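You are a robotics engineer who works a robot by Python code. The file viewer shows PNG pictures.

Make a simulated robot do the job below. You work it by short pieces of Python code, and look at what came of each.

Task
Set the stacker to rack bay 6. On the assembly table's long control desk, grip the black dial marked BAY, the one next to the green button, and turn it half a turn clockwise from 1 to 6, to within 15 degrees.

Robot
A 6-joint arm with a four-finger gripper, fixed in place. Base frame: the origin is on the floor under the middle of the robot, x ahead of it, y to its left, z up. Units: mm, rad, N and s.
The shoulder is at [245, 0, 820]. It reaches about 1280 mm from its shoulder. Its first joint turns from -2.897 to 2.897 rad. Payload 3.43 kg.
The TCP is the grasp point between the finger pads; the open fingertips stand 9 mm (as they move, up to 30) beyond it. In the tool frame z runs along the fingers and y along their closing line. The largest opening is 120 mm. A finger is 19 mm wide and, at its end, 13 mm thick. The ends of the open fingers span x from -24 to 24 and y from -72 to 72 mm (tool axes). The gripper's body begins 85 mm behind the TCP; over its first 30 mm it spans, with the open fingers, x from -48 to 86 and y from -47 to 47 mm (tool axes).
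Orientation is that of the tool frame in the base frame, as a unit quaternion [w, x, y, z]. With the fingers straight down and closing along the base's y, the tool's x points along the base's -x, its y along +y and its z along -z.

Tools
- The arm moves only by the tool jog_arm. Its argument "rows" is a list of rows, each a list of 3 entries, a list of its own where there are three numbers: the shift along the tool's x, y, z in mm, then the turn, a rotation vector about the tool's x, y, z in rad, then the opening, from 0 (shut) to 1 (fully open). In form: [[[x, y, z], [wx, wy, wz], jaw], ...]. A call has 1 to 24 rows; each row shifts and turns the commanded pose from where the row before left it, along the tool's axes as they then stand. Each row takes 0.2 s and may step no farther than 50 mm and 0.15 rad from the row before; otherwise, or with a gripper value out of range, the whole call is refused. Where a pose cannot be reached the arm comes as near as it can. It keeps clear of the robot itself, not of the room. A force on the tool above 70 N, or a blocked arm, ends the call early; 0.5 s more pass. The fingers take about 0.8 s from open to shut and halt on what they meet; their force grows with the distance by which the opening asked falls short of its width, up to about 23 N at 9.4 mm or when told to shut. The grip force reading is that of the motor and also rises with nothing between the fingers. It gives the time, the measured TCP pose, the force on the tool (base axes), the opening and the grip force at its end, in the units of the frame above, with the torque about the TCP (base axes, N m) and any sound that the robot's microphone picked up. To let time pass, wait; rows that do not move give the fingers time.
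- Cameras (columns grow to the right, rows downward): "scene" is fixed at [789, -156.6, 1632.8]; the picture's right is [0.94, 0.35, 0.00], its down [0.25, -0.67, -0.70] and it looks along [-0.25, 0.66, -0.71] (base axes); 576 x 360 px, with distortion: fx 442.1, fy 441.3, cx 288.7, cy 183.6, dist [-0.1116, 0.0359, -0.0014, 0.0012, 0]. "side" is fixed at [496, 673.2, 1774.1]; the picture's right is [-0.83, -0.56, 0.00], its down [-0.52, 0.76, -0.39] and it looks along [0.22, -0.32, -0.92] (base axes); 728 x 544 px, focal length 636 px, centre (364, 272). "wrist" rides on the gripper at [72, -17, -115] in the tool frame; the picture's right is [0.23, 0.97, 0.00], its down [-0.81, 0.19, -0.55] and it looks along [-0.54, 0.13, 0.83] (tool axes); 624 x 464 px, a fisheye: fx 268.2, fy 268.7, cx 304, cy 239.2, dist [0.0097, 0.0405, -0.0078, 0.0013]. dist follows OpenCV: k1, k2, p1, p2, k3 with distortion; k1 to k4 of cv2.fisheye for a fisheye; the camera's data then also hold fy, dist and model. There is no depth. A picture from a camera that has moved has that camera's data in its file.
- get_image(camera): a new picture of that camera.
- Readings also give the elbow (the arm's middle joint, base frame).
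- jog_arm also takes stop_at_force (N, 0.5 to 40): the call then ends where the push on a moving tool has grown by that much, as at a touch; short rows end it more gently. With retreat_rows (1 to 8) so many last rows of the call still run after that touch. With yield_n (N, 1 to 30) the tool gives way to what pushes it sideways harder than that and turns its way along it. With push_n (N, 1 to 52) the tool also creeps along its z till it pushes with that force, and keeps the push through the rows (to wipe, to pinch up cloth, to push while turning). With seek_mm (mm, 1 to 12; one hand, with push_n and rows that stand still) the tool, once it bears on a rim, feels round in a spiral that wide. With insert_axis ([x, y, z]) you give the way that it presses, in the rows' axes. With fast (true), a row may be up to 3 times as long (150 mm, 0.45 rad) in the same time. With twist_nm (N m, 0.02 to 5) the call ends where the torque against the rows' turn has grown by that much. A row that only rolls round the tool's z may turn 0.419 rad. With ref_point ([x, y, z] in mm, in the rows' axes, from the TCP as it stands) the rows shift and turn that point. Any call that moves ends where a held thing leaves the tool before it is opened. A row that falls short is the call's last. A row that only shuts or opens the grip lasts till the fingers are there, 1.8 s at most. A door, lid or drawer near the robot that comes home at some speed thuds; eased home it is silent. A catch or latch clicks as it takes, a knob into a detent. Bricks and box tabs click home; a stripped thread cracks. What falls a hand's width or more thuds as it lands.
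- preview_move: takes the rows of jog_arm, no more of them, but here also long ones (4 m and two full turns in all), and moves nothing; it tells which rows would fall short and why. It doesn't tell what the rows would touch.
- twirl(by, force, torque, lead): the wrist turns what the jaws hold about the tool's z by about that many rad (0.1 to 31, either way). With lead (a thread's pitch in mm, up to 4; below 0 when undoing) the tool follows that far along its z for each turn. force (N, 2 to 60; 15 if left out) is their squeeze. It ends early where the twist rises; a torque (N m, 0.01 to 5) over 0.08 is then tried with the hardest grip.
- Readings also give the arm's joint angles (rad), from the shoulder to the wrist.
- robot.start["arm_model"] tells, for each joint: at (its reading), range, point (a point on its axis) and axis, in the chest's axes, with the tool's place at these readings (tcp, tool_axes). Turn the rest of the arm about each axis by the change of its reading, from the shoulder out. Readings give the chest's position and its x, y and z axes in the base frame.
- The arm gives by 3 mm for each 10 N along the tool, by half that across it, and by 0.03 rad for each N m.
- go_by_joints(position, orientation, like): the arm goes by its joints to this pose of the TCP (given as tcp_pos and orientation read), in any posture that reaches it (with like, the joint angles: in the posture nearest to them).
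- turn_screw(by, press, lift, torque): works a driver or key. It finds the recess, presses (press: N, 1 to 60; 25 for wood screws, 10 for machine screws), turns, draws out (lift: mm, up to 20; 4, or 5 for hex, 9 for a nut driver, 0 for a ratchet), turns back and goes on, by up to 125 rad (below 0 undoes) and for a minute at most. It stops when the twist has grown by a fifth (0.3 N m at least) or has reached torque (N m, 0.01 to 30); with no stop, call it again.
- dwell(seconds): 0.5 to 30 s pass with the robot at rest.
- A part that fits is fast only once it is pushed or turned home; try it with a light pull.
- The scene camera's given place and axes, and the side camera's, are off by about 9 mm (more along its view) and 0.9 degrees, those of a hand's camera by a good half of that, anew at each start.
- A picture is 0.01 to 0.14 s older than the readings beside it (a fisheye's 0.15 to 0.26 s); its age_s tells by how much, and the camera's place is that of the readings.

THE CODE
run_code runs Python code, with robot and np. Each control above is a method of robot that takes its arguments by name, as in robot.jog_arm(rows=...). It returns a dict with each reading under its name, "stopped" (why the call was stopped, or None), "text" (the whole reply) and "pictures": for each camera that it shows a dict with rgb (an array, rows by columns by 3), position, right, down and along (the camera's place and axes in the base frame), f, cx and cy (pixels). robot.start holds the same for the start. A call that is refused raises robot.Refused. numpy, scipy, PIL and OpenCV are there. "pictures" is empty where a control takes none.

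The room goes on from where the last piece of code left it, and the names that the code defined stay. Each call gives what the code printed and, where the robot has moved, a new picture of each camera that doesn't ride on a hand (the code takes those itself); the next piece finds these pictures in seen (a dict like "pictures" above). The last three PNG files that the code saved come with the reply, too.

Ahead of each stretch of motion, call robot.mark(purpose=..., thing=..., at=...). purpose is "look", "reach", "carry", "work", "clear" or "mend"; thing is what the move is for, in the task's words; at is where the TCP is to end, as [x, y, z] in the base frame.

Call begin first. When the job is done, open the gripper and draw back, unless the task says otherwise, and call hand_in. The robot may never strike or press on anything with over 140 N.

Request:
begin()

```text
The code runs in /workdir/runs/start0.
time: 0.0
tcp_pos: [455.0, 51.6, 1087.0]
orientation: [0.0, 0.0, 1.0, 0.001]
contact_force: [0.1, -0.4, 0.0]
wrist_torque: [0.0, 0.02, 0.01]
grip_width: 119.5
grip_force: 0.1
joint angles: [-0.262, -0.703, 0.0, 1.26, -0.002, 1.559, 0.262]
elbow: [-65.5, -80.7, 1199.4]
chest position: [255.4, -0.3, 815.9]
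chest axes: [[0.9999, 0.0, -0.0132], [0.0, 1.0, 0.0], [0.0132, 0.0, 0.9999]]
at 0 s; pictures: scene, side
```

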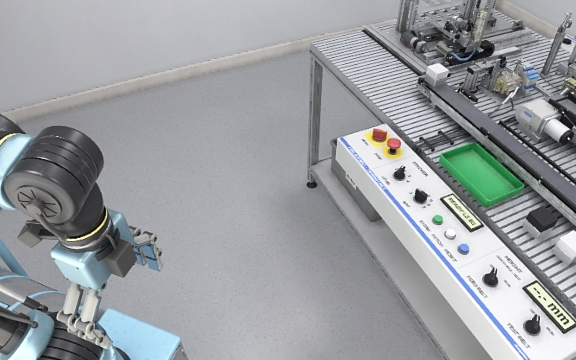

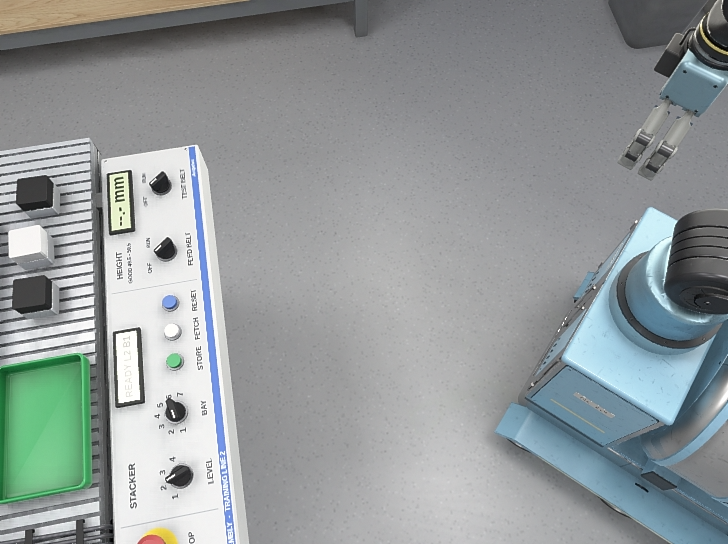

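```python
from PIL import Image
import cv2, json
s=robot.start
print(s.keys())
for k,v in s.items():
    if k not in('pictures',): print(k, v)
for k,p in s['pictures'].items():
    print(k,{a:b for a,b in p.items() if a!='rgb'})
def crop(rgb,box,sc,name):
    im=Image.fromarray(rgb).crop(box); im=im.resize((im.width*sc,im.height*sc),Image.BICUBIC); im.save(name)
crop(s['pictures']['side']['rgb'],(110,320,250,520),6,'side_c.png')
crop(s['pictures']['scene']['rgb'],(360,140,500,270),7,'scene_c.png')
w=robot.get_image(camera='wrist')
print({a:b for a,b in w['pictures']['wrist'].items() if a!='rgb'})
Image.fromarray(w['pictures']['wrist']['rgb']).save('w.png')
```

```text
dict_keys(['stopped', 'text', 'time', 'tcp_pos', 'orientation', 'contact_force', 'wrist_torque', 'grip_width', 'grip_force', 'joint angles', 'elbow', 'chest position', 'chest axes', 'pictures', 'arm_model'])
stopped None
text time: 0.0
tcp_pos: [455.0, 51.6, 1087.0]
orientation: [0.0, 0.0, 1.0, 0.001]
contact_force: [0.1, -0.4, 0.0]
wrist_torque: [0.0, 0.02, 0.01]
grip_width: 119.5
grip_force: 0.1
joint angles: [-0.262, -0.703, 0.0, 1.26, -0.002, 1.559, 0.262]
elbow: [-65.5, -80.7, 1199.4]
chest position: [255.4, -0.3, 815.9]
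chest axes: [[0.9999, 0.0, -0.0132], [0.0, 1.0, 0.0], [0.0132, 0.0, 0.9999]]
time 0.0
tcp_pos [455.0, 51.6, 1087.0]
orientation [0.0, 0.0, 1.0, 0.001]
contact_force [0.1, -0.4, 0.0]
wrist_torque [0.0, 0.02, 0.01]
grip_width 119.5
grip_force 0.1
joint angles [-0.262, -0.703, 0.0, 1.26, -0.002, 1.559, 0.262]
elbow [-65.5, -80.7, 1199.4]
chest position [255.4, -0.3, 815.9]
chest axes [[0.9999, 0.0, -0.0132], [0.0, 1.0, 0.0], [0.0132, 0.0, 0.9999]]
arm_model {'at': [-0.26162, -0.70267, 0.0, 1.2596, -0.00175, 1.55806, 0.26145], 'range': [[-2.86234, 2.86234], [-0.90757, 1.46608], [0.0, 0.0], [0.48869, 2.9147], [-2.86234, 2.86234], [-2.00713, 2.00713], [-3.00197, 3.00197]], 'point': [[-8.7, 0.0, -156.6], [-10.8, 0.0, 3.4], [-105.6, -25.0, 116.2], [-326.8, -83.3, 379.5], [77.6, 25.5, 520.1], [174.2, 51.4, 521.4], [175.9, 51.5, 456.4]], 'axis': [[0.0132, 0.0, -0.9999], [0.0, 0.0, 0.0], [0.0, 0.0, 0.0], [0.0, 0.0, 0.0], [0.9659, 0.2587, 0.0127], [-0.2587, 0.9659, -0.0052], [0.026, 0.0016, -0.9997]], 'slides': [False, False, False, False, False, False, False], 'tcp': [180.5, 51.8, 278.5], 'tool_axes': [[-0.9997, -0.0003, -0.026], [-0.0003, 1.0, 0.0016], [0.026, 0.0016, -0.9997]]}
scene {'position': array([ 789. , -156.6, 1632.8]), 'right': array([0.936, 0.352, 0.   ]), 'down': array([ 0.2501, -0.665 , -0.7038]), 'along': array([-0.2477,  0.6587, -0.7104]), 'f': 442.1, 'cx': 288.7, 'cy': 183.6, 'fy': 441.3, 'dist': array([-0.1116,  0.0359, -0.0014,  0.0012,  0.    ]), 'model': 'radial', 'age_s': 0.1}
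wrist {'position': array([ 383.6,   35.1, 1202.5]), 'right': array([-0.231 ,  0.973 ,  0.0013]), 'down': array([0.8112, 0.1918, 0.5524]), 'along': array([ 0.5372,  0.1286, -0.8336]), 'f': 268.2, 'cx': 304.0, 'cy': 239.2, 'fy': 268.7, 'dist': array([ 0.0097,  0.0405, -0.0078,  0.0013]), 'model': 'fisheye', 'age_s': 0.239}
side {'position': array([ 496. ,  673.2, 1774.1]), 'right': array([-0.8267, -0.5626,  0.    ]), 'down': array([-0.5177,  0.7608, -0.3914]), 'along': array([ 0.2202, -0.3236, -0.9202]), 'f': 635.9, 'cx': 364.0, 'cy': 272.0, 'age_s': 0.083}
{'position': array([ 383.6,   35.1, 1202.5]), 'right': array([-0.231 ,  0.973 ,  0.0013]), 'down': array([0.8112, 0.1918, 0.5524]), 'along': array([ 0.5372,  0.1286, -0.8336]), 'f': 268.2, 'cx': 304.0, 'cy': 239.2, 'fy': 268.7, 'dist': array([ 0.0097,  0.0405, -0.0078,  0.0013]), 'model': 'fisheye', 'age_s': 0.239}
at 0 s; pictures: side_c.png, scene_c.png, w.png
```

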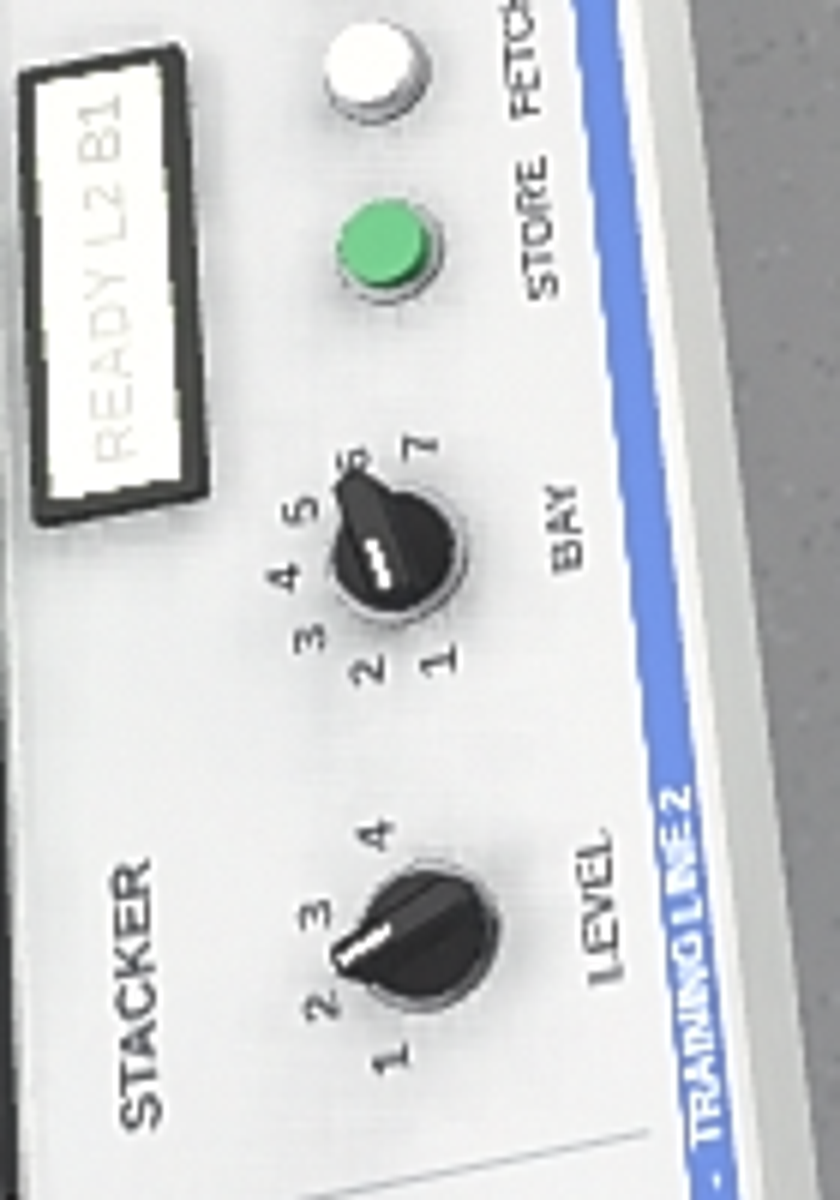

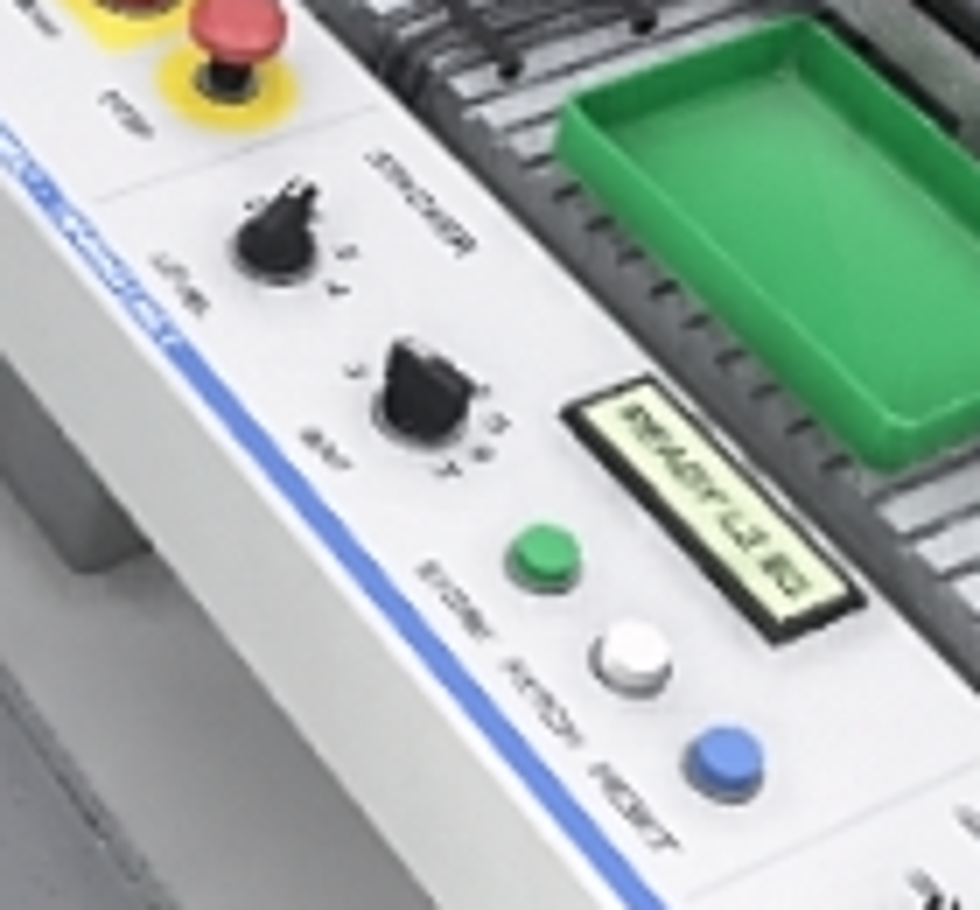

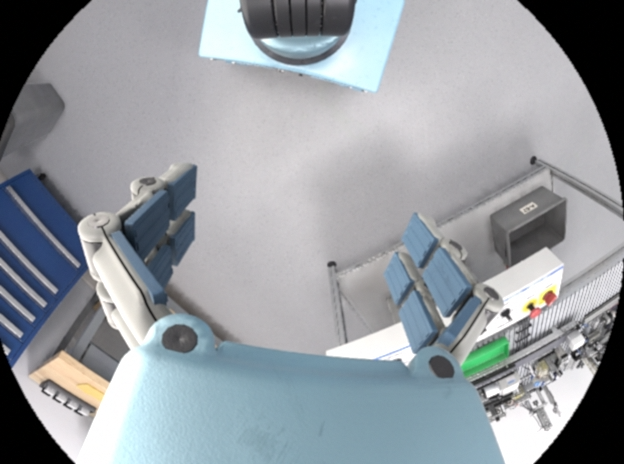

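```python
from scipy.spatial.transform import Rotation as Rot
from scipy.optimize import least_squares
np.set_printoptions(precision=3,suppress=True)
def camR(c):
    R=np.array([c['right'],c['down'],c['along']]).T
    u,_,vt=np.linalg.svd(R); return u@vt
def K(c): return np.array([[c['f'],0,c['cx']],[0,c.get('fy',c['f']),c['cy']],[0,0,1.]])
def ray(c,uv):
    uv=np.array(uv,float).reshape(-1,1,2)
    m=c.get('model')
    if m=='fisheye': n=cv2.fisheye.undistortPoints(uv,K(c),np.array(c['dist'],float))
    elif m=='radial': n=cv2.undistortPoints(uv,K(c),np.array(c['dist'],float))
    else: n=cv2.undistortPoints(uv,K(c),None)
    d=np.c_[n.reshape(-1,2),np.ones(len(n))]@camR(c).T
    d/=np.linalg.norm(d,axis=1)[:,None]
    return d[0] if len(d)==1 else d
def proj(c,P):
    P=np.array(P,float).reshape(-1,3)
    Q=(P-c['position'])@camR(c)
    m=c.get('model')
    if m=='fisheye':
        r=np.hypot(Q[:,0],Q[:,1]); th=np.arctan2(r,Q[:,2]); k=c['dist']
        td=th*(1+k[0]*th**2+k[1]*th**4+k[2]*th**6+k[3]*th**8)
        x=Q[:,0]/r*td; y=Q[:,1]/r*td
    else:
        x=Q[:,0]/Q[:,2]; y=Q[:,1]/Q[:,2]
        if m=='radial':
            k1,k2,p1,p2,k3=c['dist']; r2=x*x+y*y; g=1+k1*r2+k2*r2**2+k3*r2**3
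            x,y=x*g+2*p1*x*y+p2*(r2+2*x*x), y*g+p1*(r2+2*y*y)+2*p2*x*y
    return np.c_[c['f']*x+c['cx'],c.get('fy',c['f'])*y+c['cy']]
def tri(obs):
    A=np.zeros((3,3));b=np.zeros(3)
    for c,uv in obs:
        d=ray(c,uv);M=np.eye(3)-np.outer(d,d);A+=M;b+=M@c['position']
    P=np.linalg.solve(A,b)
    return P,[np.linalg.norm(np.cross(P-c['position'],ray(c,uv))) for c,uv in obs]
SC=s['pictures']['scene'];SD=s['pictures']['side']
sd=lambda x,y:(110+x/6-.5,320+y/6-.5)
sc=lambda x,y:(360+x/7-.5,140+y/7-.5)
pts={'green':(sd(383,243),sc(546,548)),'white':(sd(370,62),sc(635,648)),
'd1':(sd(37,528),sc(650,372)),'d2':(sd(208,495),sc(560,411)),'d3':(sd(182,43),sc(778,645)),'d4':(sd(18,70),sc(868,597)),
'BAY':(sd(565,528),sc(325,450)),'LEVEL':(sd(600,908),sc(181,285)),'7':(sd(420,445),sc(447,469)),'1':(sd(440,660),sc(356,371)),'5':(sd(300,511),sc(497,422)),
'STORE':(sd(538,228),sc(455,601)),'STACKER':(sd(135,995),sc(421,203)),'L4':(sd(376,833),sc(338,290)),'mark':(sd(378,565),sc(422,350)),'base':(sd(402,560),sc(422,412)),'lbase':(sd(432,942),sc(277,250)),'line':(sd(650,1133),sc(95,202))}
P={}
for k,(a,b) in pts.items():
    P[k],e=tri([(SD,a),(SC,b)]);print(k,P[k],np.round(e,1))
Q=np.array([P[k] for k in ['BAY','LEVEL','7','1','5','STORE','STACKER','L4','line']])
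u,sv,vt=np.linalg.svd(Q-Q.mean(0));print(sv,vt)
crop(SD['rgb'],(80,130,260,380),5,'side_c.png')
crop(SC['rgb'],(420,200,576,360),7,'scene_c.png')
```

```text
green [887.278 623.936 810.421] [0.8 0.8]
white [922.357 588.588 810.815] [0.7 0.7]
d1 [913.279 729.322 805.93 ] [0.2 0.2]
d2 [883.758 698.766 804.292] [0.2 0.2]
d3 [970.393 612.318 804.857] [0.3 0.3]
d4 [998.849 642.458 808.528] [0.7 0.7]
BAY [804.892 654.014 798.939] [0.4 0.4]
LEVEL [737.646 720.638 798.684] [0.9 0.9]
7 [848.699 658.611 800.712] [0.4 0.4]
1 [808.992 697.081 800.066] [0.6 0.6]
5 [862.822 688.672 800.724] [0.5 0.5]
STORE [860.898 597.544 800.119] [0.4 0.4]
STACKER [818.054 799.905 798.97 ] [0.8 0.8]
L4 [794.912 738.098 799.674] [0.4 0.4]
mark [828.682 687.651 827.503] [0.2 0.2]
base [834.579 683.817 800.17 ] [0.7 0.7]
lbase [767.556 750.232 800.473] [0.7 0.7]
line [695.29  754.148 798.766] [0.1 0.1]
[204.863 111.798   1.401] [[-0.657  0.754 -0.008]
 [-0.754 -0.657 -0.007]
 [ 0.01  -0.002 -1.   ]]
at 0 s; pictures: side_c.png, scene_c.png
```

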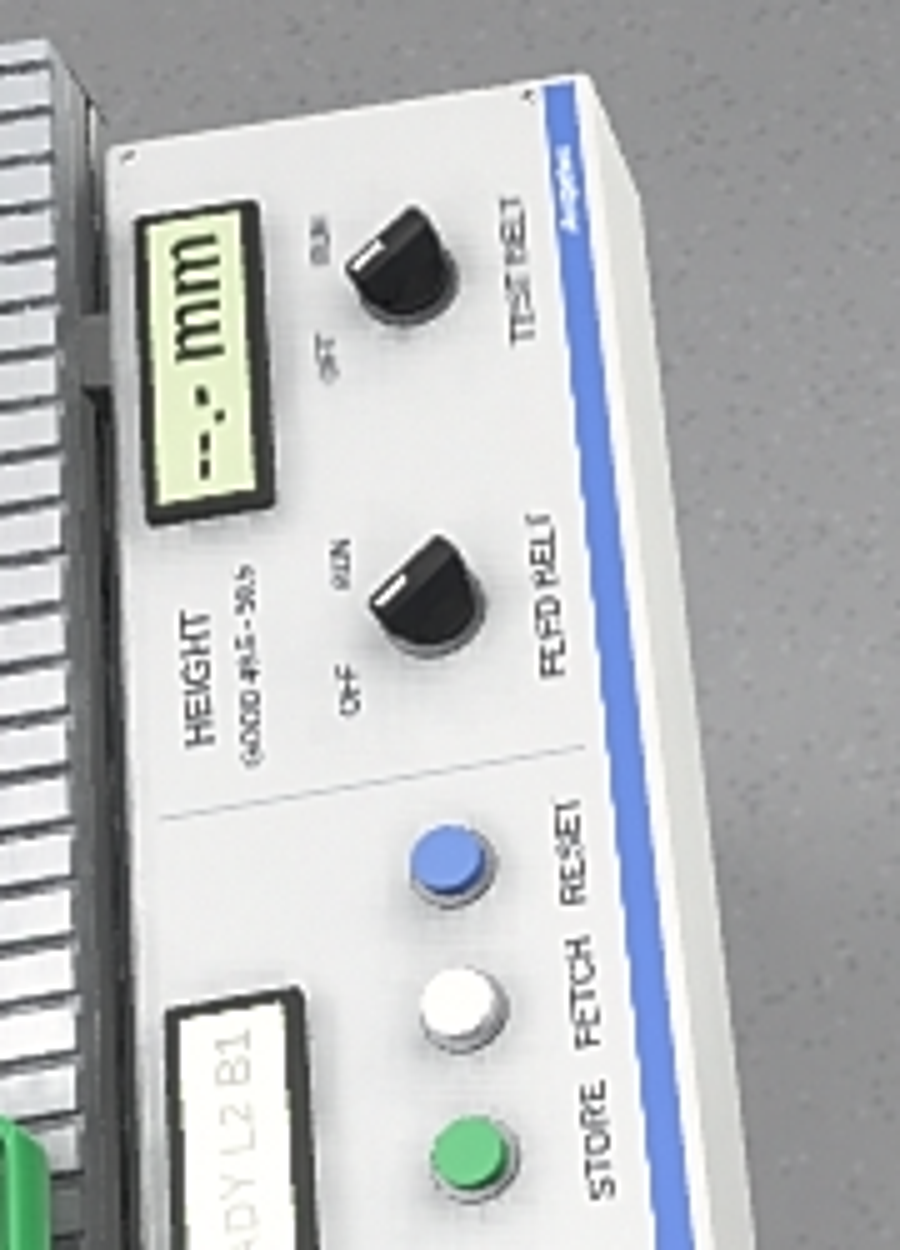

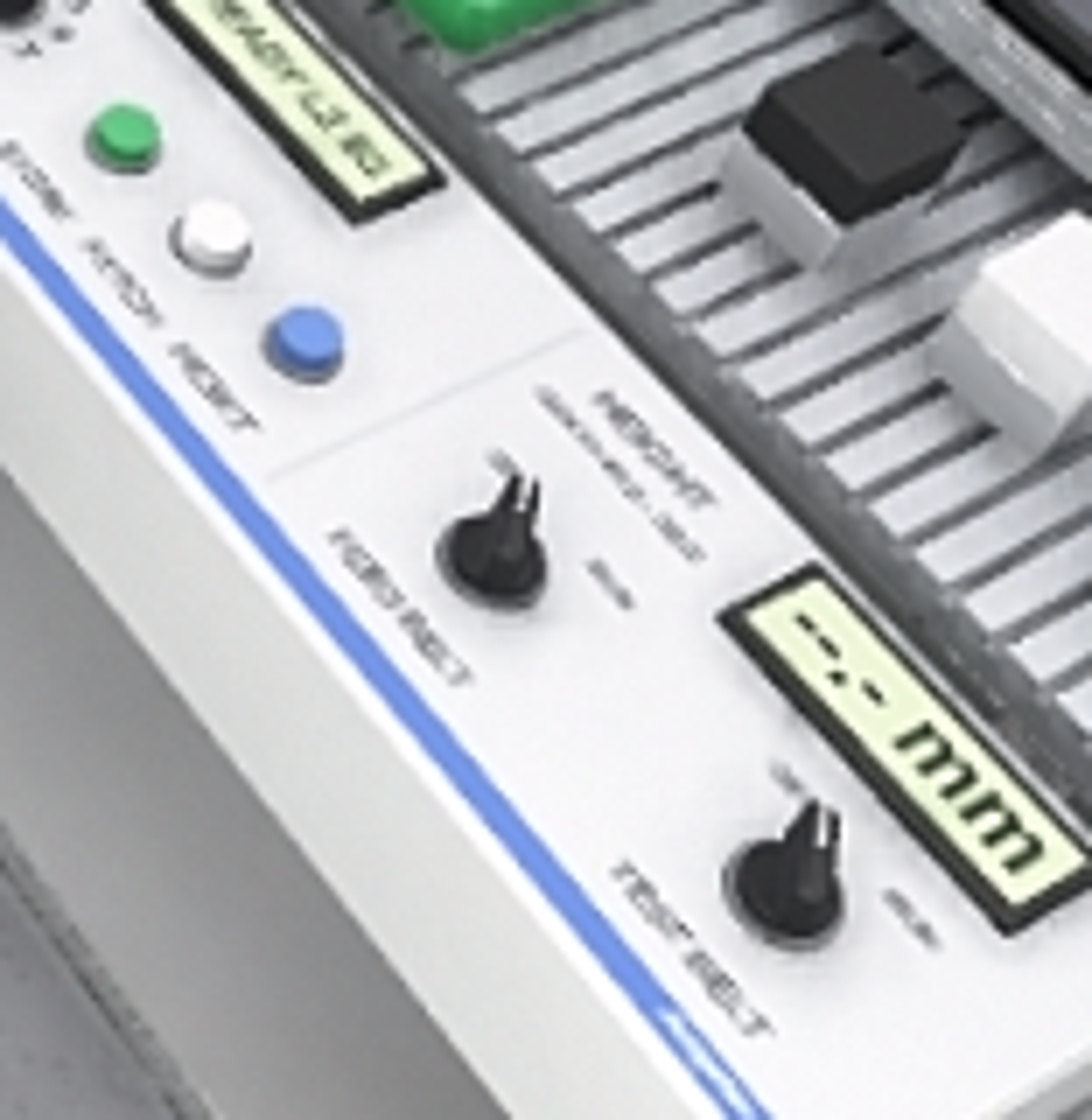

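```python
def Rq(q): return Rot.from_quat([q[1],q[2],q[3],q[0]]).as_matrix()
def Rdown(deg):
    a=np.radians(deg);x=np.array([np.cos(a),np.sin(a),0]);z=np.array([0,0,-1.]);return np.array([x,np.cross(z,x),z]).T
def prof(n,r):
    v=np.array([min(1,(i+.5)/r,(n-i-.5)/r) for i in range(n)]);return np.cumsum(v)/v.sum()
def mkrows(p0,R0,p1,R1,j0,j1,n,r=3):
    p0=np.array(p0,float);p1=np.array(p1,float)
    rv=Rot.from_matrix(R0.T@R1).as_rotvec();rows=[];pp=p0;Rp=R0
    for t in prof(n,r):
        p=p0+(p1-p0)*t;R=R0@Rot.from_rotvec(rv*t).as_matrix()
        rows.append([(Rp.T@(p-pp)).tolist(),Rot.from_matrix(Rp.T@R).as_rotvec().tolist(),float(j0+(j1-j0)*t)]);pp=p;Rp=R
    return rows
p0=np.array(s['tcp_pos']);R0=Rq(s['orientation'])
p1=np.array([835,684,930.]);R1=Rdown(-27)
rows=mkrows(p0,R0,p1,R1,1,0.4,24,4)
print(Rot.from_matrix(R0.T@R1).as_rotvec(), max(np.linalg.norm(r[0]) for r in rows),max(np.linalg.norm(r[1]) for r in rows))
print(robot.preview_move(rows=rows)['text'])
pr=mkrows(p0,R0,p1,R1,1,0.4,12,1)+[[[0,0,90],[0,0,0],0.4]]+[[[0,0,0],[0,0,np.pi/8],0.1]]*8+[[[0,0,-120],[0,0,0],0.4]]
print(robot.preview_move(rows=pr))
def ortho(c,ctr,z,half=60,res=8):
    n=int(2*half*res);g=(np.arange(n)+.5)/res-half
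    X,Y=np.meshgrid(ctr[0]+g,ctr[1]-g)
    uv=proj(c,np.c_[X.ravel(),Y.ravel(),np.full(X.size,z)]).astype(np.float32).reshape(n,n,2)
    return cv2.remap(c['rgb'],uv[...,0],uv[...,1],cv2.INTER_CUBIC)
Image.fromarray(np.hstack([ortho(SD,(835,684),800,60,6),ortho(SC,(835,684),800,60,6)])).save('o.png')
```

```text
[ 0.001  0.003 -2.67 ] 37.715340380275 0.1335176997814952
every row is in reach
{'stopped': None, 'text': 'every row is in reach', 'every row is in reach': '', 'pictures': {}}
at 0 s; pictures: scene, side, o.png
```

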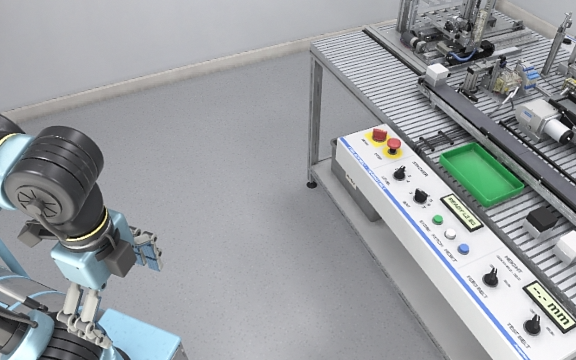

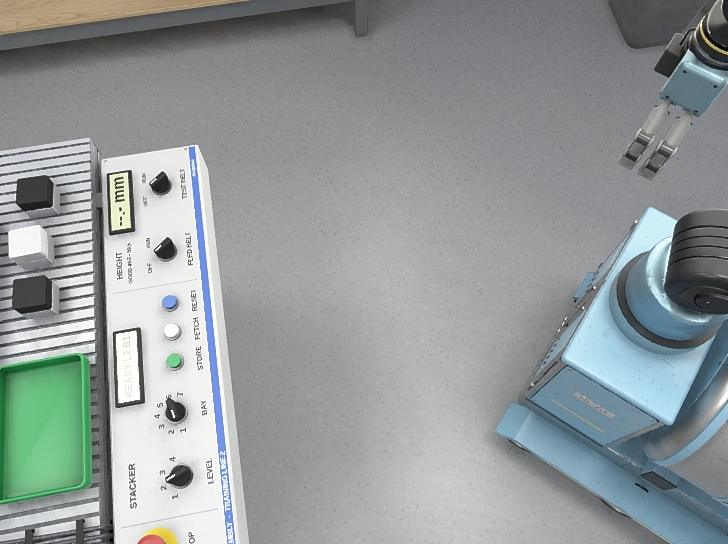

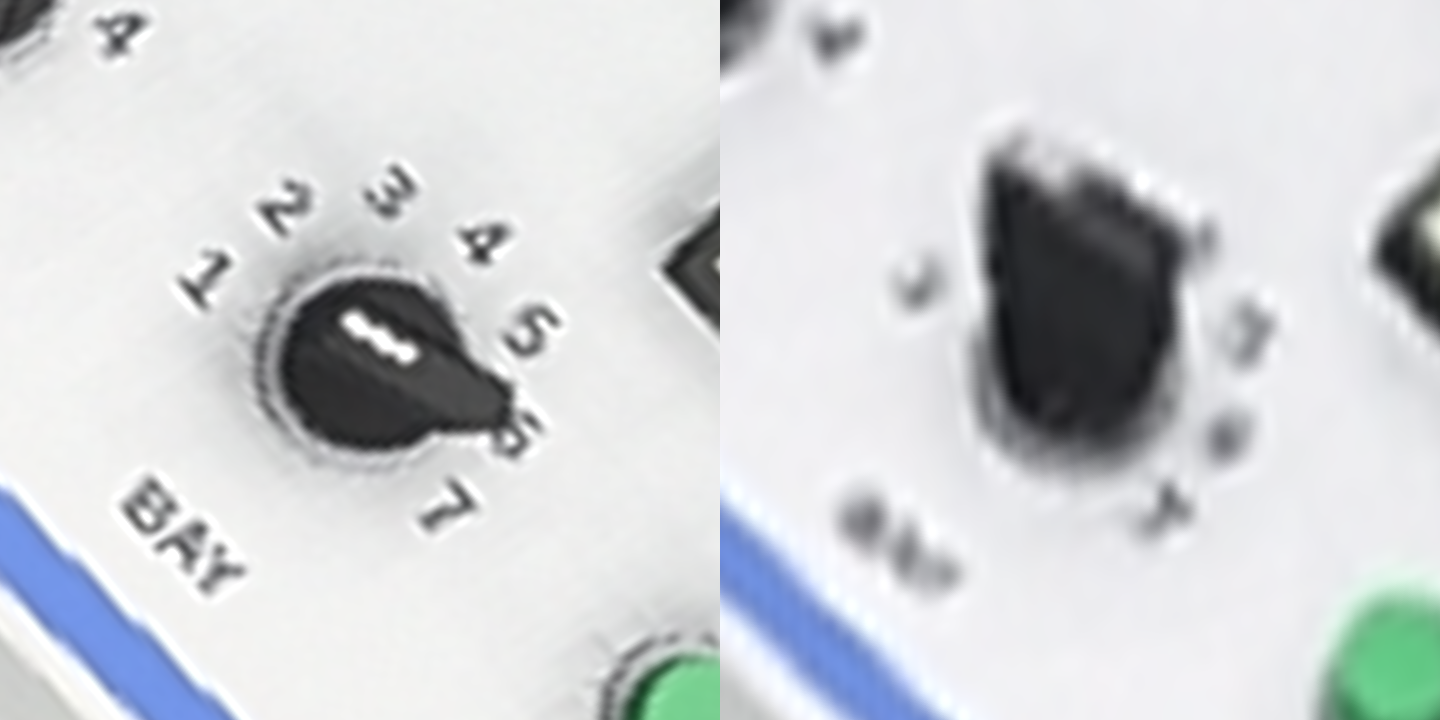

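```python
W0=w['pictures']['wrist']
robot.mark(purpose='reach',thing='black dial marked BAY',at=p1.tolist())
r1=robot.jog_arm(rows=rows);print(r1['text'])
w1=robot.get_image(camera='wrist');print(w1['text']);W1=w1['pictures']['wrist']
crop(W1['rgb'],(0,0,624,464),2,'w.png')
```

```text
time: 6.0
tcp_pos: [832.0, 685.0, 929.1]
orientation: [0.003, 0.973, -0.231, -0.001]
contact_force: [-0.3, 0.2, -0.1]
wrist_torque: [0.03, -0.03, -0.01]
grip_width: 49.6
grip_force: 0.0
joint angles: [-0.876, 0.785, 0.0, 1.546, -0.012, 1.569, -1.798]
elbow: [470.2, 269.9, 1169.3]
joints allow a turn about the tool's z of: [4.712, -1.047]
chest position: [255.1, -0.2, 815.8]
chest axes: [[0.9999, 0.0, -0.0133], [0.0, 1.0, -0.0001], [0.0133, 0.0001, 0.9999]]
taken
at 6 s; pictures: scene, side, w.png
```

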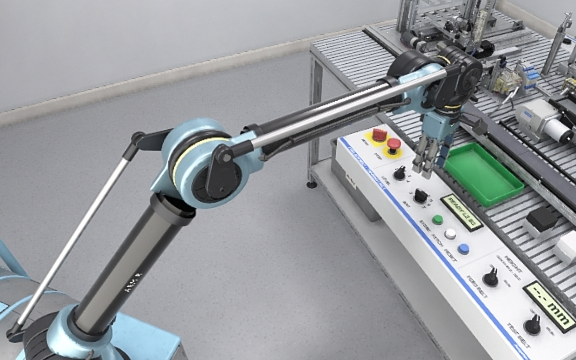

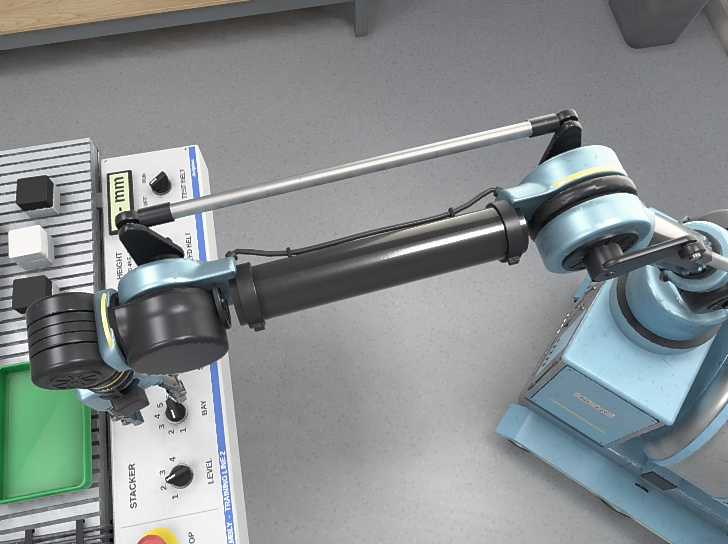

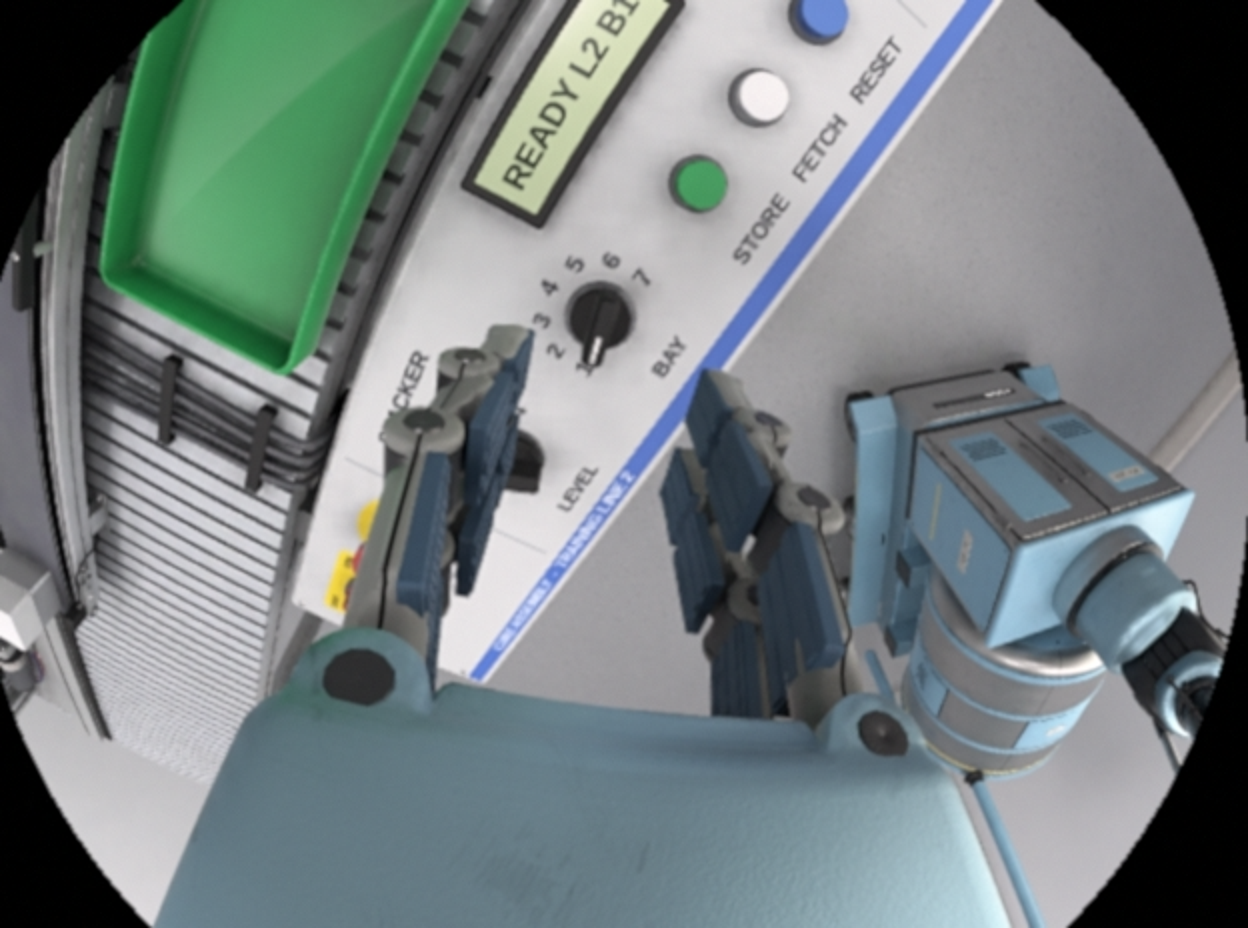

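```python
def avg(cam,n=6):
    ps=[robot.get_image(camera=cam)['pictures'][cam] for _ in range(n)]
    c=dict(ps[-1]);c['rgb']=np.mean([p['rgb'].astype(float) for p in ps],0).round().astype(np.uint8);return c
W1=avg('wrist');SC1=avg('scene');SD1=avg('side')
print({a:b for a,b in W1.items() if a!='rgb'})
crop(W1['rgb'],(225,100,385,270),7,'w.png')
crop(SC1['rgb'],(385,110,475,220),10,'scene_c.png')
Image.fromarray(np.hstack([ortho(W1,(835,684),800,120,3),ortho(SD,(835,684),800,120,3)])).save('o.png')
```

```text
{'position': array([ 904.7,  669.3, 1044.7]), 'right': array([-0.235, -0.972,  0.006]), 'down': array([-0.808,  0.199,  0.555]), 'along': array([-0.54 ,  0.125, -0.832]), 'f': 268.2, 'cx': 304.0, 'cy': 239.2, 'fy': 268.7, 'dist': array([ 0.01 ,  0.041, -0.008,  0.001]), 'model': 'fisheye', 'age_s': 0.251}
at 6 s; pictures: w.png, scene_c.png, o.png
```

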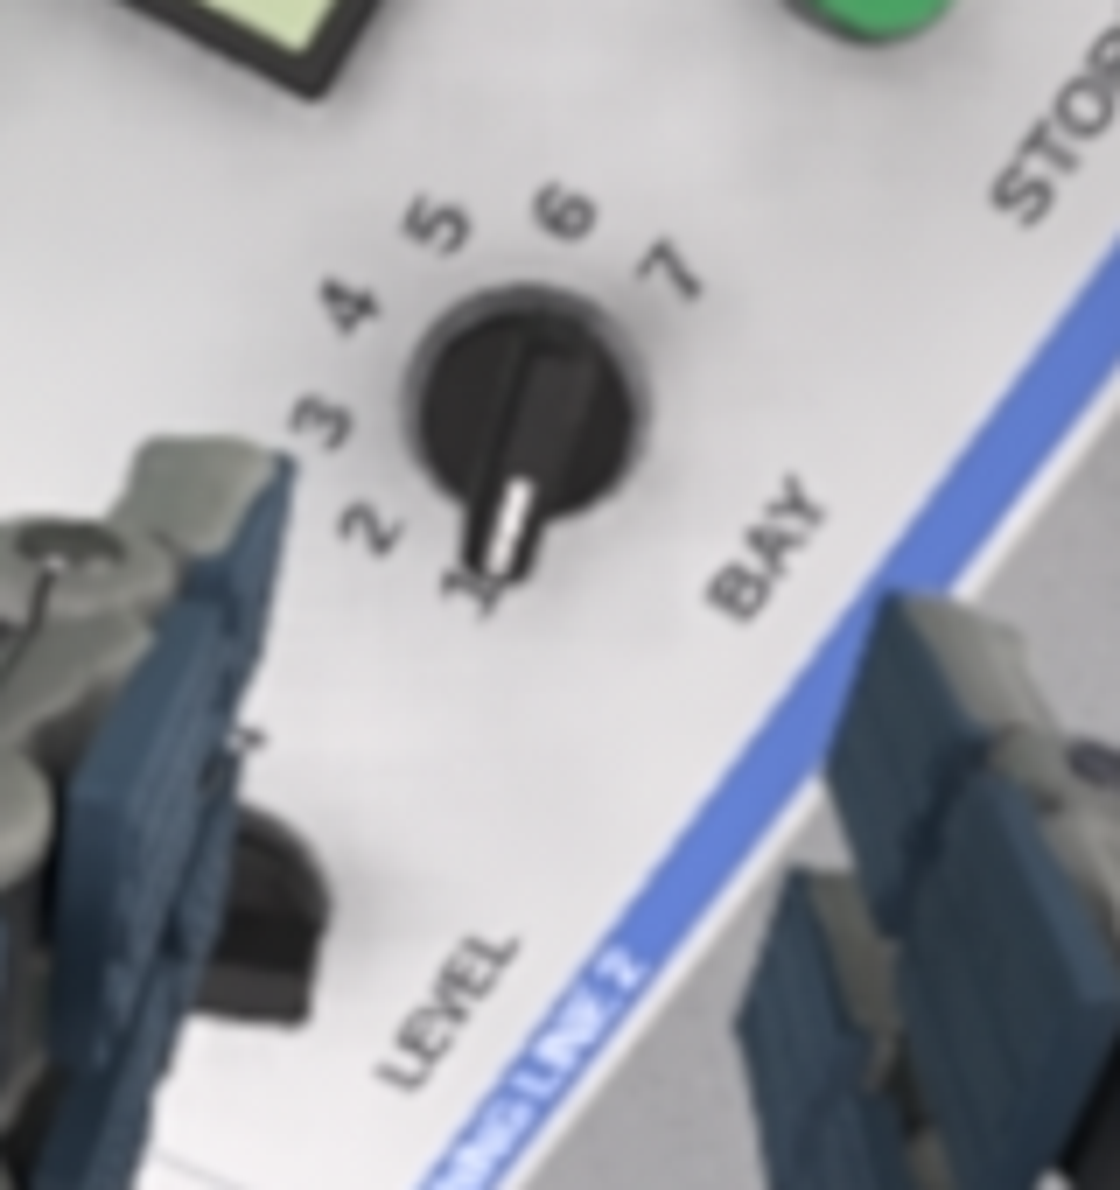

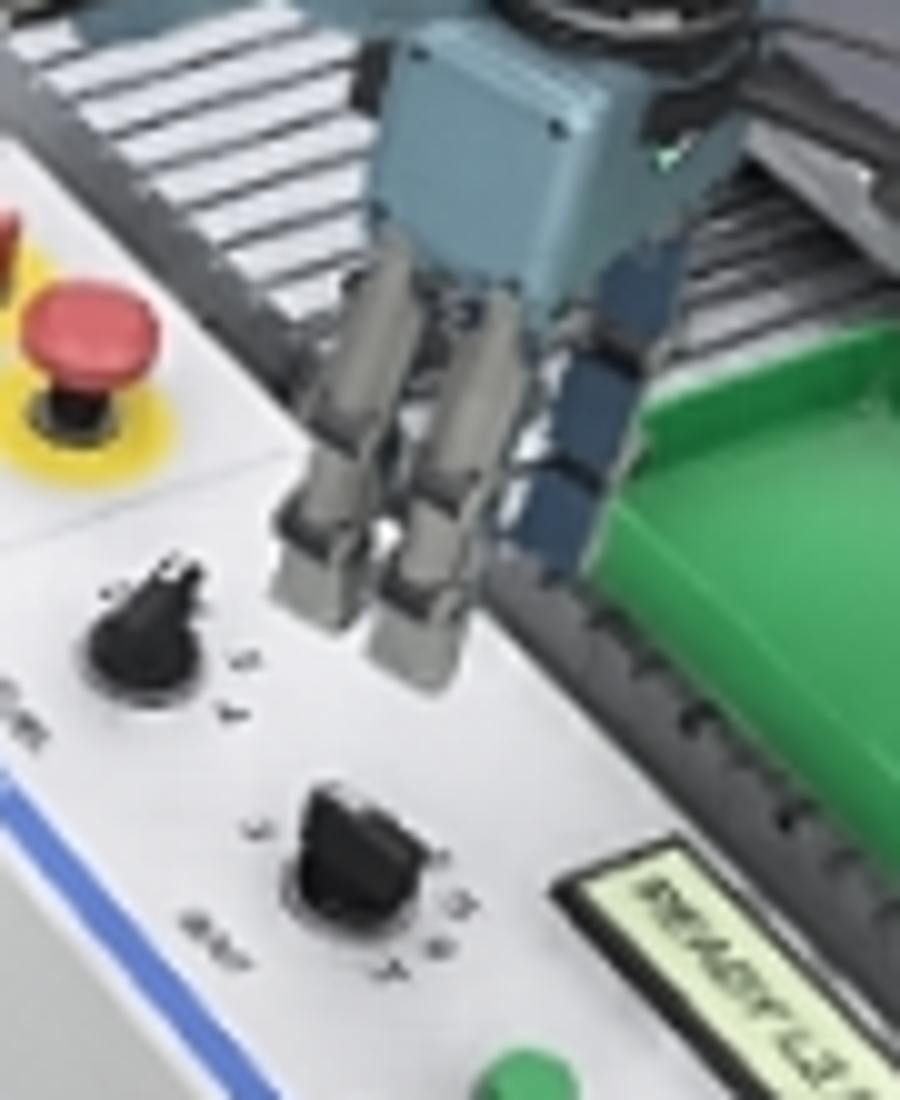

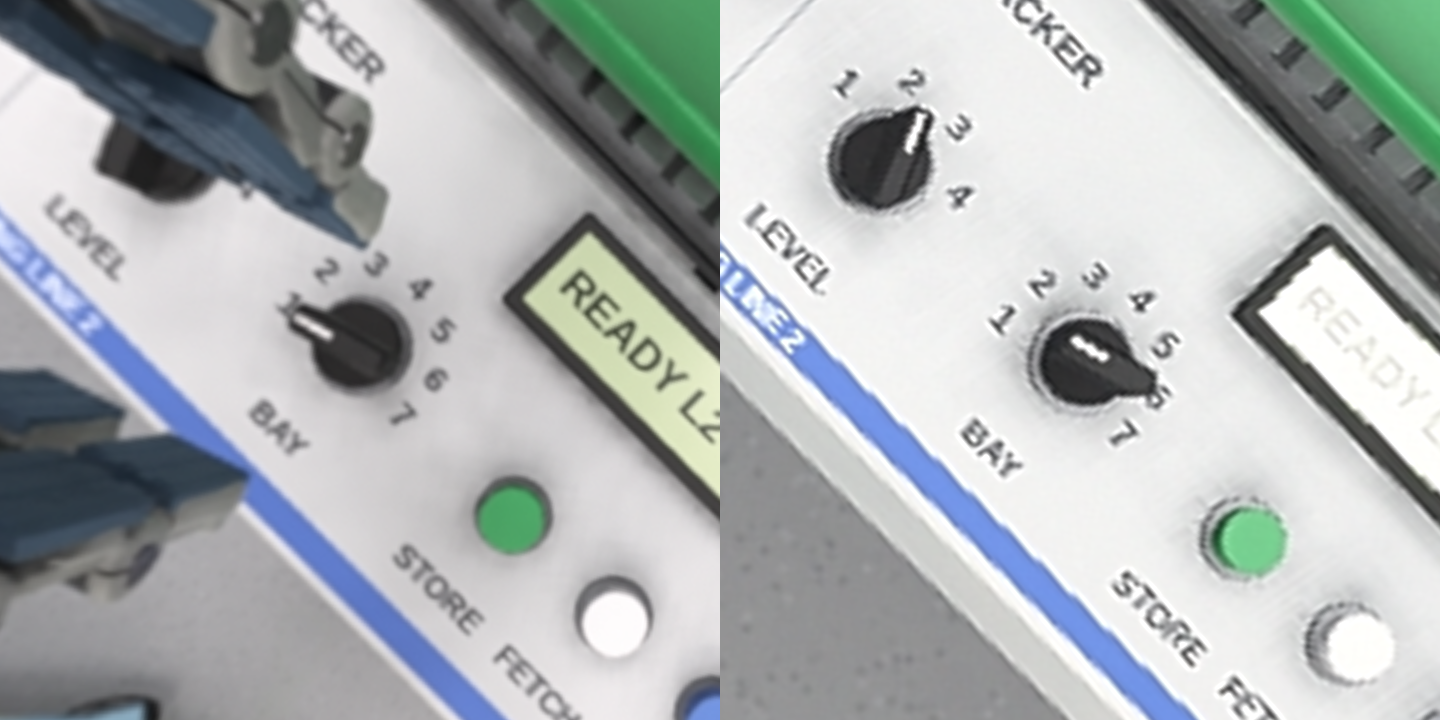

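```python
ww=lambda x,y:(225+x/7-.5,100+y/7-.5)
def tcam(c,r):
    R=Rq(r['orientation']);p=np.array(r['tcp_pos']);d=dict(c)
    d['position']=R.T@(c['position']-p)
    for k in('right','down','along'): d[k]=R.T@c[k]
    return d
T1=tcam(W1,r1);print(T1['position'],camR(T1).T)
def hit(c,uv,ax,val):
    d=ray(c,uv);return c['position']+d*(val-c['position'][ax])/d[ax]
tips=[ww(297,460),ww(885,590),ww(826,765),ww(790,868),ww(735,1025)]
for uv,x in zip(tips,[24,24,5,-5,-24]): print(hit(T1,uv,0,x), hit(T1,uv,1,24.8),hit(T1,uv,2,25))
nums={'1':(476,597),'2':(370,528),'3':(322,420),'4':(350,305),'5':(437,224),'6':(565,212),'7':(675,272),'BAY':(768,550)}
for k,v in nums.items(): print(k,hit(W1,ww(*v),2,800))
# similarity between wrist and side orthos
ow={'BAY':(279,429),'LEVEL':(85,239),'STORE':(437,590),'7':(403,413),'2':(327,270),'4':(421,288),'5':(443,330),'R':(373,72)}
osd={'BAY':(991,449),'LEVEL':(789,249),'STORE':(1158,617),'7':(1124,433),'2':(1042,283),'4':(1142,301),'5':(1165,345),'R':(1091,75)}
A=np.array(list(ow.values()),float);B=np.array(list(osd.values()),float)-[720,0]
M,_=cv2.estimateAffinePartial2D(A,B,method=cv2.LMEDS);sc_=np.hypot(M[0,0],M[0,1]);print(M,sc_,'desk z',1044.7-244.7*sc_)
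s1=lambda x,y:(385+x/10-.5,110+y/10-.5)
R=Rq(r1['orientation']);p=np.array(r1['tcp_pos'])
for tp in [(24,35,25),(5,35,25),(-5,35,25),(-24,35,25),(24,-25,25),(5,-25,25)]:
    uv=proj(SC1,p+R@tp)[0];print(tp,(uv+.5-[385,110])*10, (proj(SD1,p+R@tp)[0]+.5-[100,360])*10)
crop(SD1['rgb'],(100,360,210,450),10,'side_c.png')
```

```text
[  71.934  -17.924 -115.756] [[ 0.227  0.974 -0.   ]
 [-0.812  0.188 -0.553]
 [-0.539  0.126  0.833]]
[ 24.    -27.333  23.743] [ 289.609   24.8   -749.238] [ 23.568 -27.417  25.   ]
[24.    20.298 23.705] [18.353 24.8   40.133] [23.555 20.652 25.   ]
[ 5.    21.868 29.607] [ 0.068 24.8   40.317] [ 7.122 20.607 25.   ]
[-5.    21.407 28.259] [-11.637  24.8    40.682] [-3.259 20.517 25.   ]
[-24.     21.937  30.528] [-30.89   24.8    41.034] [-20.375  20.431  25.   ]
1 [810.534 702.057 800.   ]
2 [824.123 713.597 800.   ]
3 [840.793 715.59  800.   ]
4 [855.188 707.536 800.   ]
5 [862.826 693.673 800.   ]
6 [860.358 677.293 800.   ]
7 [849.254 665.235 800.   ]
BAY [807.943 660.949 800.   ]
[[  1.049  -0.001 -19.984]
 [  0.001   1.049  -1.177]] 1.0489368459561177 desk z 788.025153794538
(24, 35, 25) [428.719 711.872] [739.461 133.756]
(5, 35, 25) [362.78  670.492] [792.102 251.775]
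(-5, 35, 25) [328.49  648.993] [820.122 314.595]
(-24, 35, 25) [264.12  608.674] [873.968 435.318]
(24, -25, 25) [569.588 594.954] [333.938 342.581]
(5, -25, 25) [504.475 555.737] [384.206 463.67 ]
at 6 s; pictures: side_c.png
```

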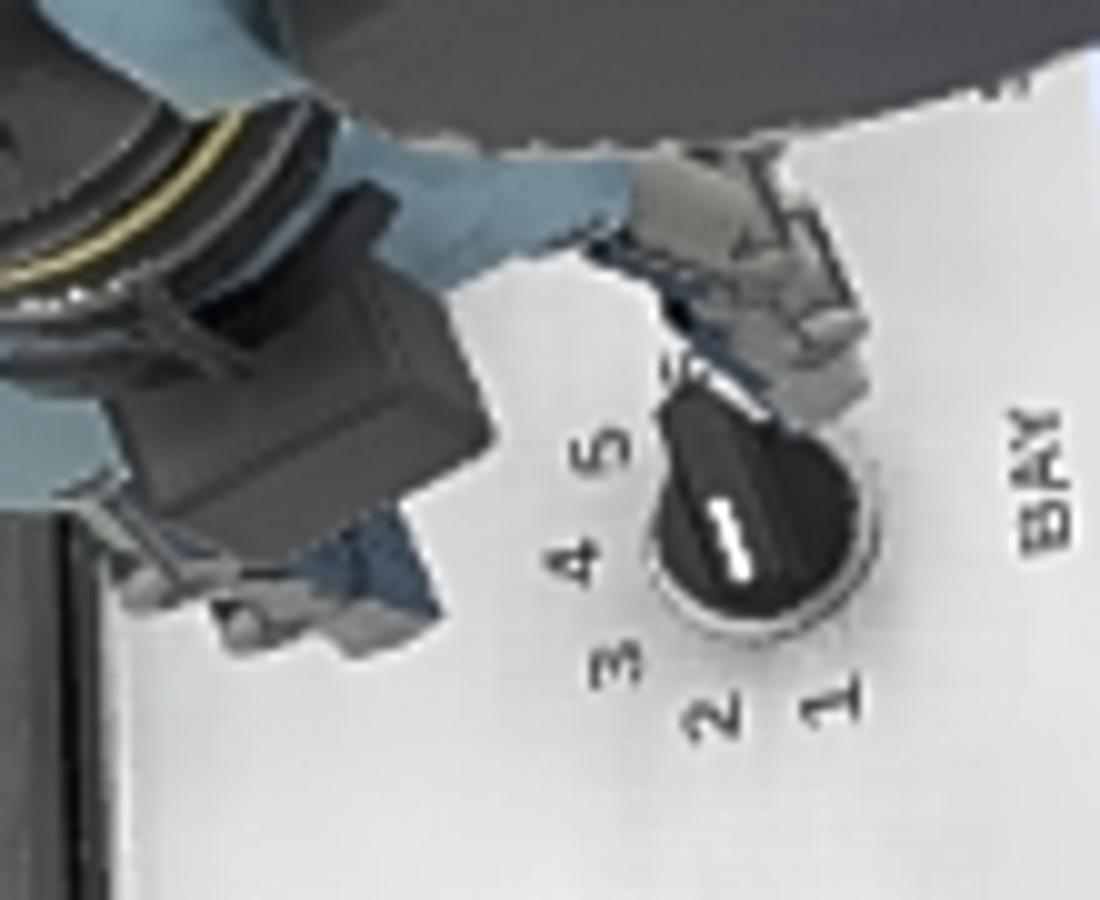

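```python
sd1=lambda x,y:(100+x/10-.5,360+y/10-.5)
def from_ortho(c,xy,off=0): return tuple(proj(c,[835+(xy[0]-off)/3-120,684-(xy[1]/3-120),800])[0])
def adj(c,x,Rt=np.eye(3)):
    d=dict(c);dR=Rot.from_rotvec(Rt@x[3:6]).as_matrix();d['position']=c['position']+Rt@x[:3]
    Rc=dR@camR(c);d['right'],d['down'],d['along']=Rc.T;return d
obs={}
for k in ['BAY','LEVEL','7','1','5','STORE','STACKER','L4','line','green','white','mark']:
    obs[k]={'sd':pts[k][0],'sc':pts[k][1]}
for k in ow:
    obs.setdefault(k,{});obs[k]['w1']=from_ortho(W1,ow[k]);obs[k]['sd']=from_ortho(SD,osd[k],720)
for k in '1234567':
    obs.setdefault(k,{});obs[k]['w1']=ww(*nums[k])
obs['3']['sd']=sd1(616,665)
obs['mark']['w1']=ww(510,525);obs['green']['w1']=from_ortho(W1,(511,520));obs['white']['w1']=from_ortho(W1,(614,624))
flat=['BAY','LEVEL','STORE','STACKER','L4','line','R']+list('1234567')
wviews={'w1':(W1,r1)}
def run_ba():
    names=list(obs)
    def res(x):
        cs={'sd':adj(SD,x[0:6]),'sc':adj(SC,x[6:12])}
        for k,(c,r) in wviews.items(): cs[k]=adj(c,x[12:18],Rq(r['orientation']))
        zt,hx,hy,zd=x[18:22];out=[]
        sg=np.r_[[6,6,7],[.009]*3,[6,7,7],[.009]*3,[3,3,3.5],[.005]*3]
        out+=list(x[:18]/sg);out+=[(zt-27)/3,(hx-23.5)/1,(hy-24.8)/.7]
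        for i,n in enumerate(names):
            X=x[22+3*i:25+3*i]
            for k,uv in obs[n].items(): out+=list((proj(cs[k],X)[0]-uv)/.5)
            if n in flat: out.append((X[2]-zd)/.3)
        R=Rq(r1['orientation']);p=np.array(r1['tcp_pos'])
        F=[('w1',(hx,-hy,zt),tips[0],1.5),('w1',(hx,hy,zt),tips[1],1.5),('w1',(-hx,hy,zt),tips[4],1.5),
           ('sd',(-hx,-hy,zt),sd1(443,615),.8),('sd',(-hx,hy,zt),sd1(805,432),1.2),('sc',(hx,-hy,zt),s1(565,580),.8),('sc',(5.5,-hy,zt),s1(500,540),.8),
           ('sc',(hx,hy+11,zt-1),s1(435,695),1),('sc',(-hx,hy+11,zt-1),s1(272,595),1)]
        for k,tp,uv,sg_ in F: out+=list((proj(cs[k],p+R@tp)[0]-uv)/sg_)
        return np.array(out)
    x0=np.r_[np.zeros(18),27,23.5,24.8,798,np.concatenate([P[n] if n in P else hit(W1,obs[n]['w1'],2,800) for n in names])]
    f=least_squares(res,x0,x_scale='jac');x=f.x
    cov=np.sqrt(np.diag(np.linalg.inv(f.jac.T@f.jac)))
    print('cost',f.cost,len(f.fun)-len(x));print(x[:18].reshape(3,6),x[18:22],cov[18:22])
    X={n:x[22+3*i:25+3*i] for i,n in enumerate(names)}
    N=np.array([X[k][:2] for k in '1234567'])
    g=least_squares(lambda v:(N-(v[:2]+v[2]*np.c_[np.cos(np.radians(v[3]-v[4]*np.arange(7))),np.sin(np.radians(v[3]-v[4]*np.arange(7)))])).ravel(),[835,684,29,153,36])
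    print('dial',g.x,np.abs(g.fun).max(),'mark',X['mark'],'green',X['green'],X['white'])
    return x,X,g.x
xb,X,dial=run_ba()
```

```text
cost 9.333976483568355 64
[[ 0.4    0.792 -3.489  0.002  0.005 -0.001]
 [ 1.322 -2.65  -1.675 -0.002  0.006 -0.003]
 [ 1.545  2.288 -3.272 -0.002  0.004 -0.   ]] [ 28.455  23.203  25.051 788.935] [2.371 0.47  0.403 2.906]
dial [832.814 686.266  28.938 150.602  35.133] 0.9175374552778521 mark [826.168 689.852 818.099] green [886.07  626.396 799.027] [921.146 590.957 798.951]
at 6 s; pictures: none, as the robot has not moved
```

```python
p2=np.array([833,686.5,840.]);R2=Rdown(-27)
rows=mkrows(r1['tcp_pos'],Rq(r1['orientation']),p2,R2,0.4,0.4,8,3)
robot.mark(purpose='reach',thing='black dial marked BAY',at=p2.tolist())
r2=robot.jog_arm(rows=rows);print(r2['text'])
W2=avg('wrist');SC2=avg('scene');SD2=avg('side')
print(tcam(W2,r2)['position'])
crop(W2['rgb'],(225,130,385,290),7,'w.png')
crop(SC2['rgb'],(385,130,475,230),10,'scene_c.png')
Image.fromarray(ortho(W2,(835,684),789,120,4)).save('o.png')
```

```text
time: 7.9
tcp_pos: [833.3, 684.9, 838.9]
orientation: [-0.001, 0.972, -0.235, -0.001]
contact_force: [0.3, 0.5, 1.0]
wrist_torque: [0.0, 0.01, 0.03]
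grip_width: 49.6
grip_force: 0.0
joint angles: [-0.873, 0.801, 0.0, 1.735, -0.009, 1.56, -1.794]
elbow: [473.6, 274.8, 1165.5]
joints allow a turn about the tool's z of: [4.712, -1.047]
chest position: [255.2, -0.2, 815.8]
chest axes: [[0.9999, 0.0, -0.0134], [0.0, 1.0, -0.0001], [0.0134, 0.0001, 0.9999]]
[  71.577  -18.076 -116.247]
at 8 s; pictures: scene, side, w.png, scene_c.png, o.png
```

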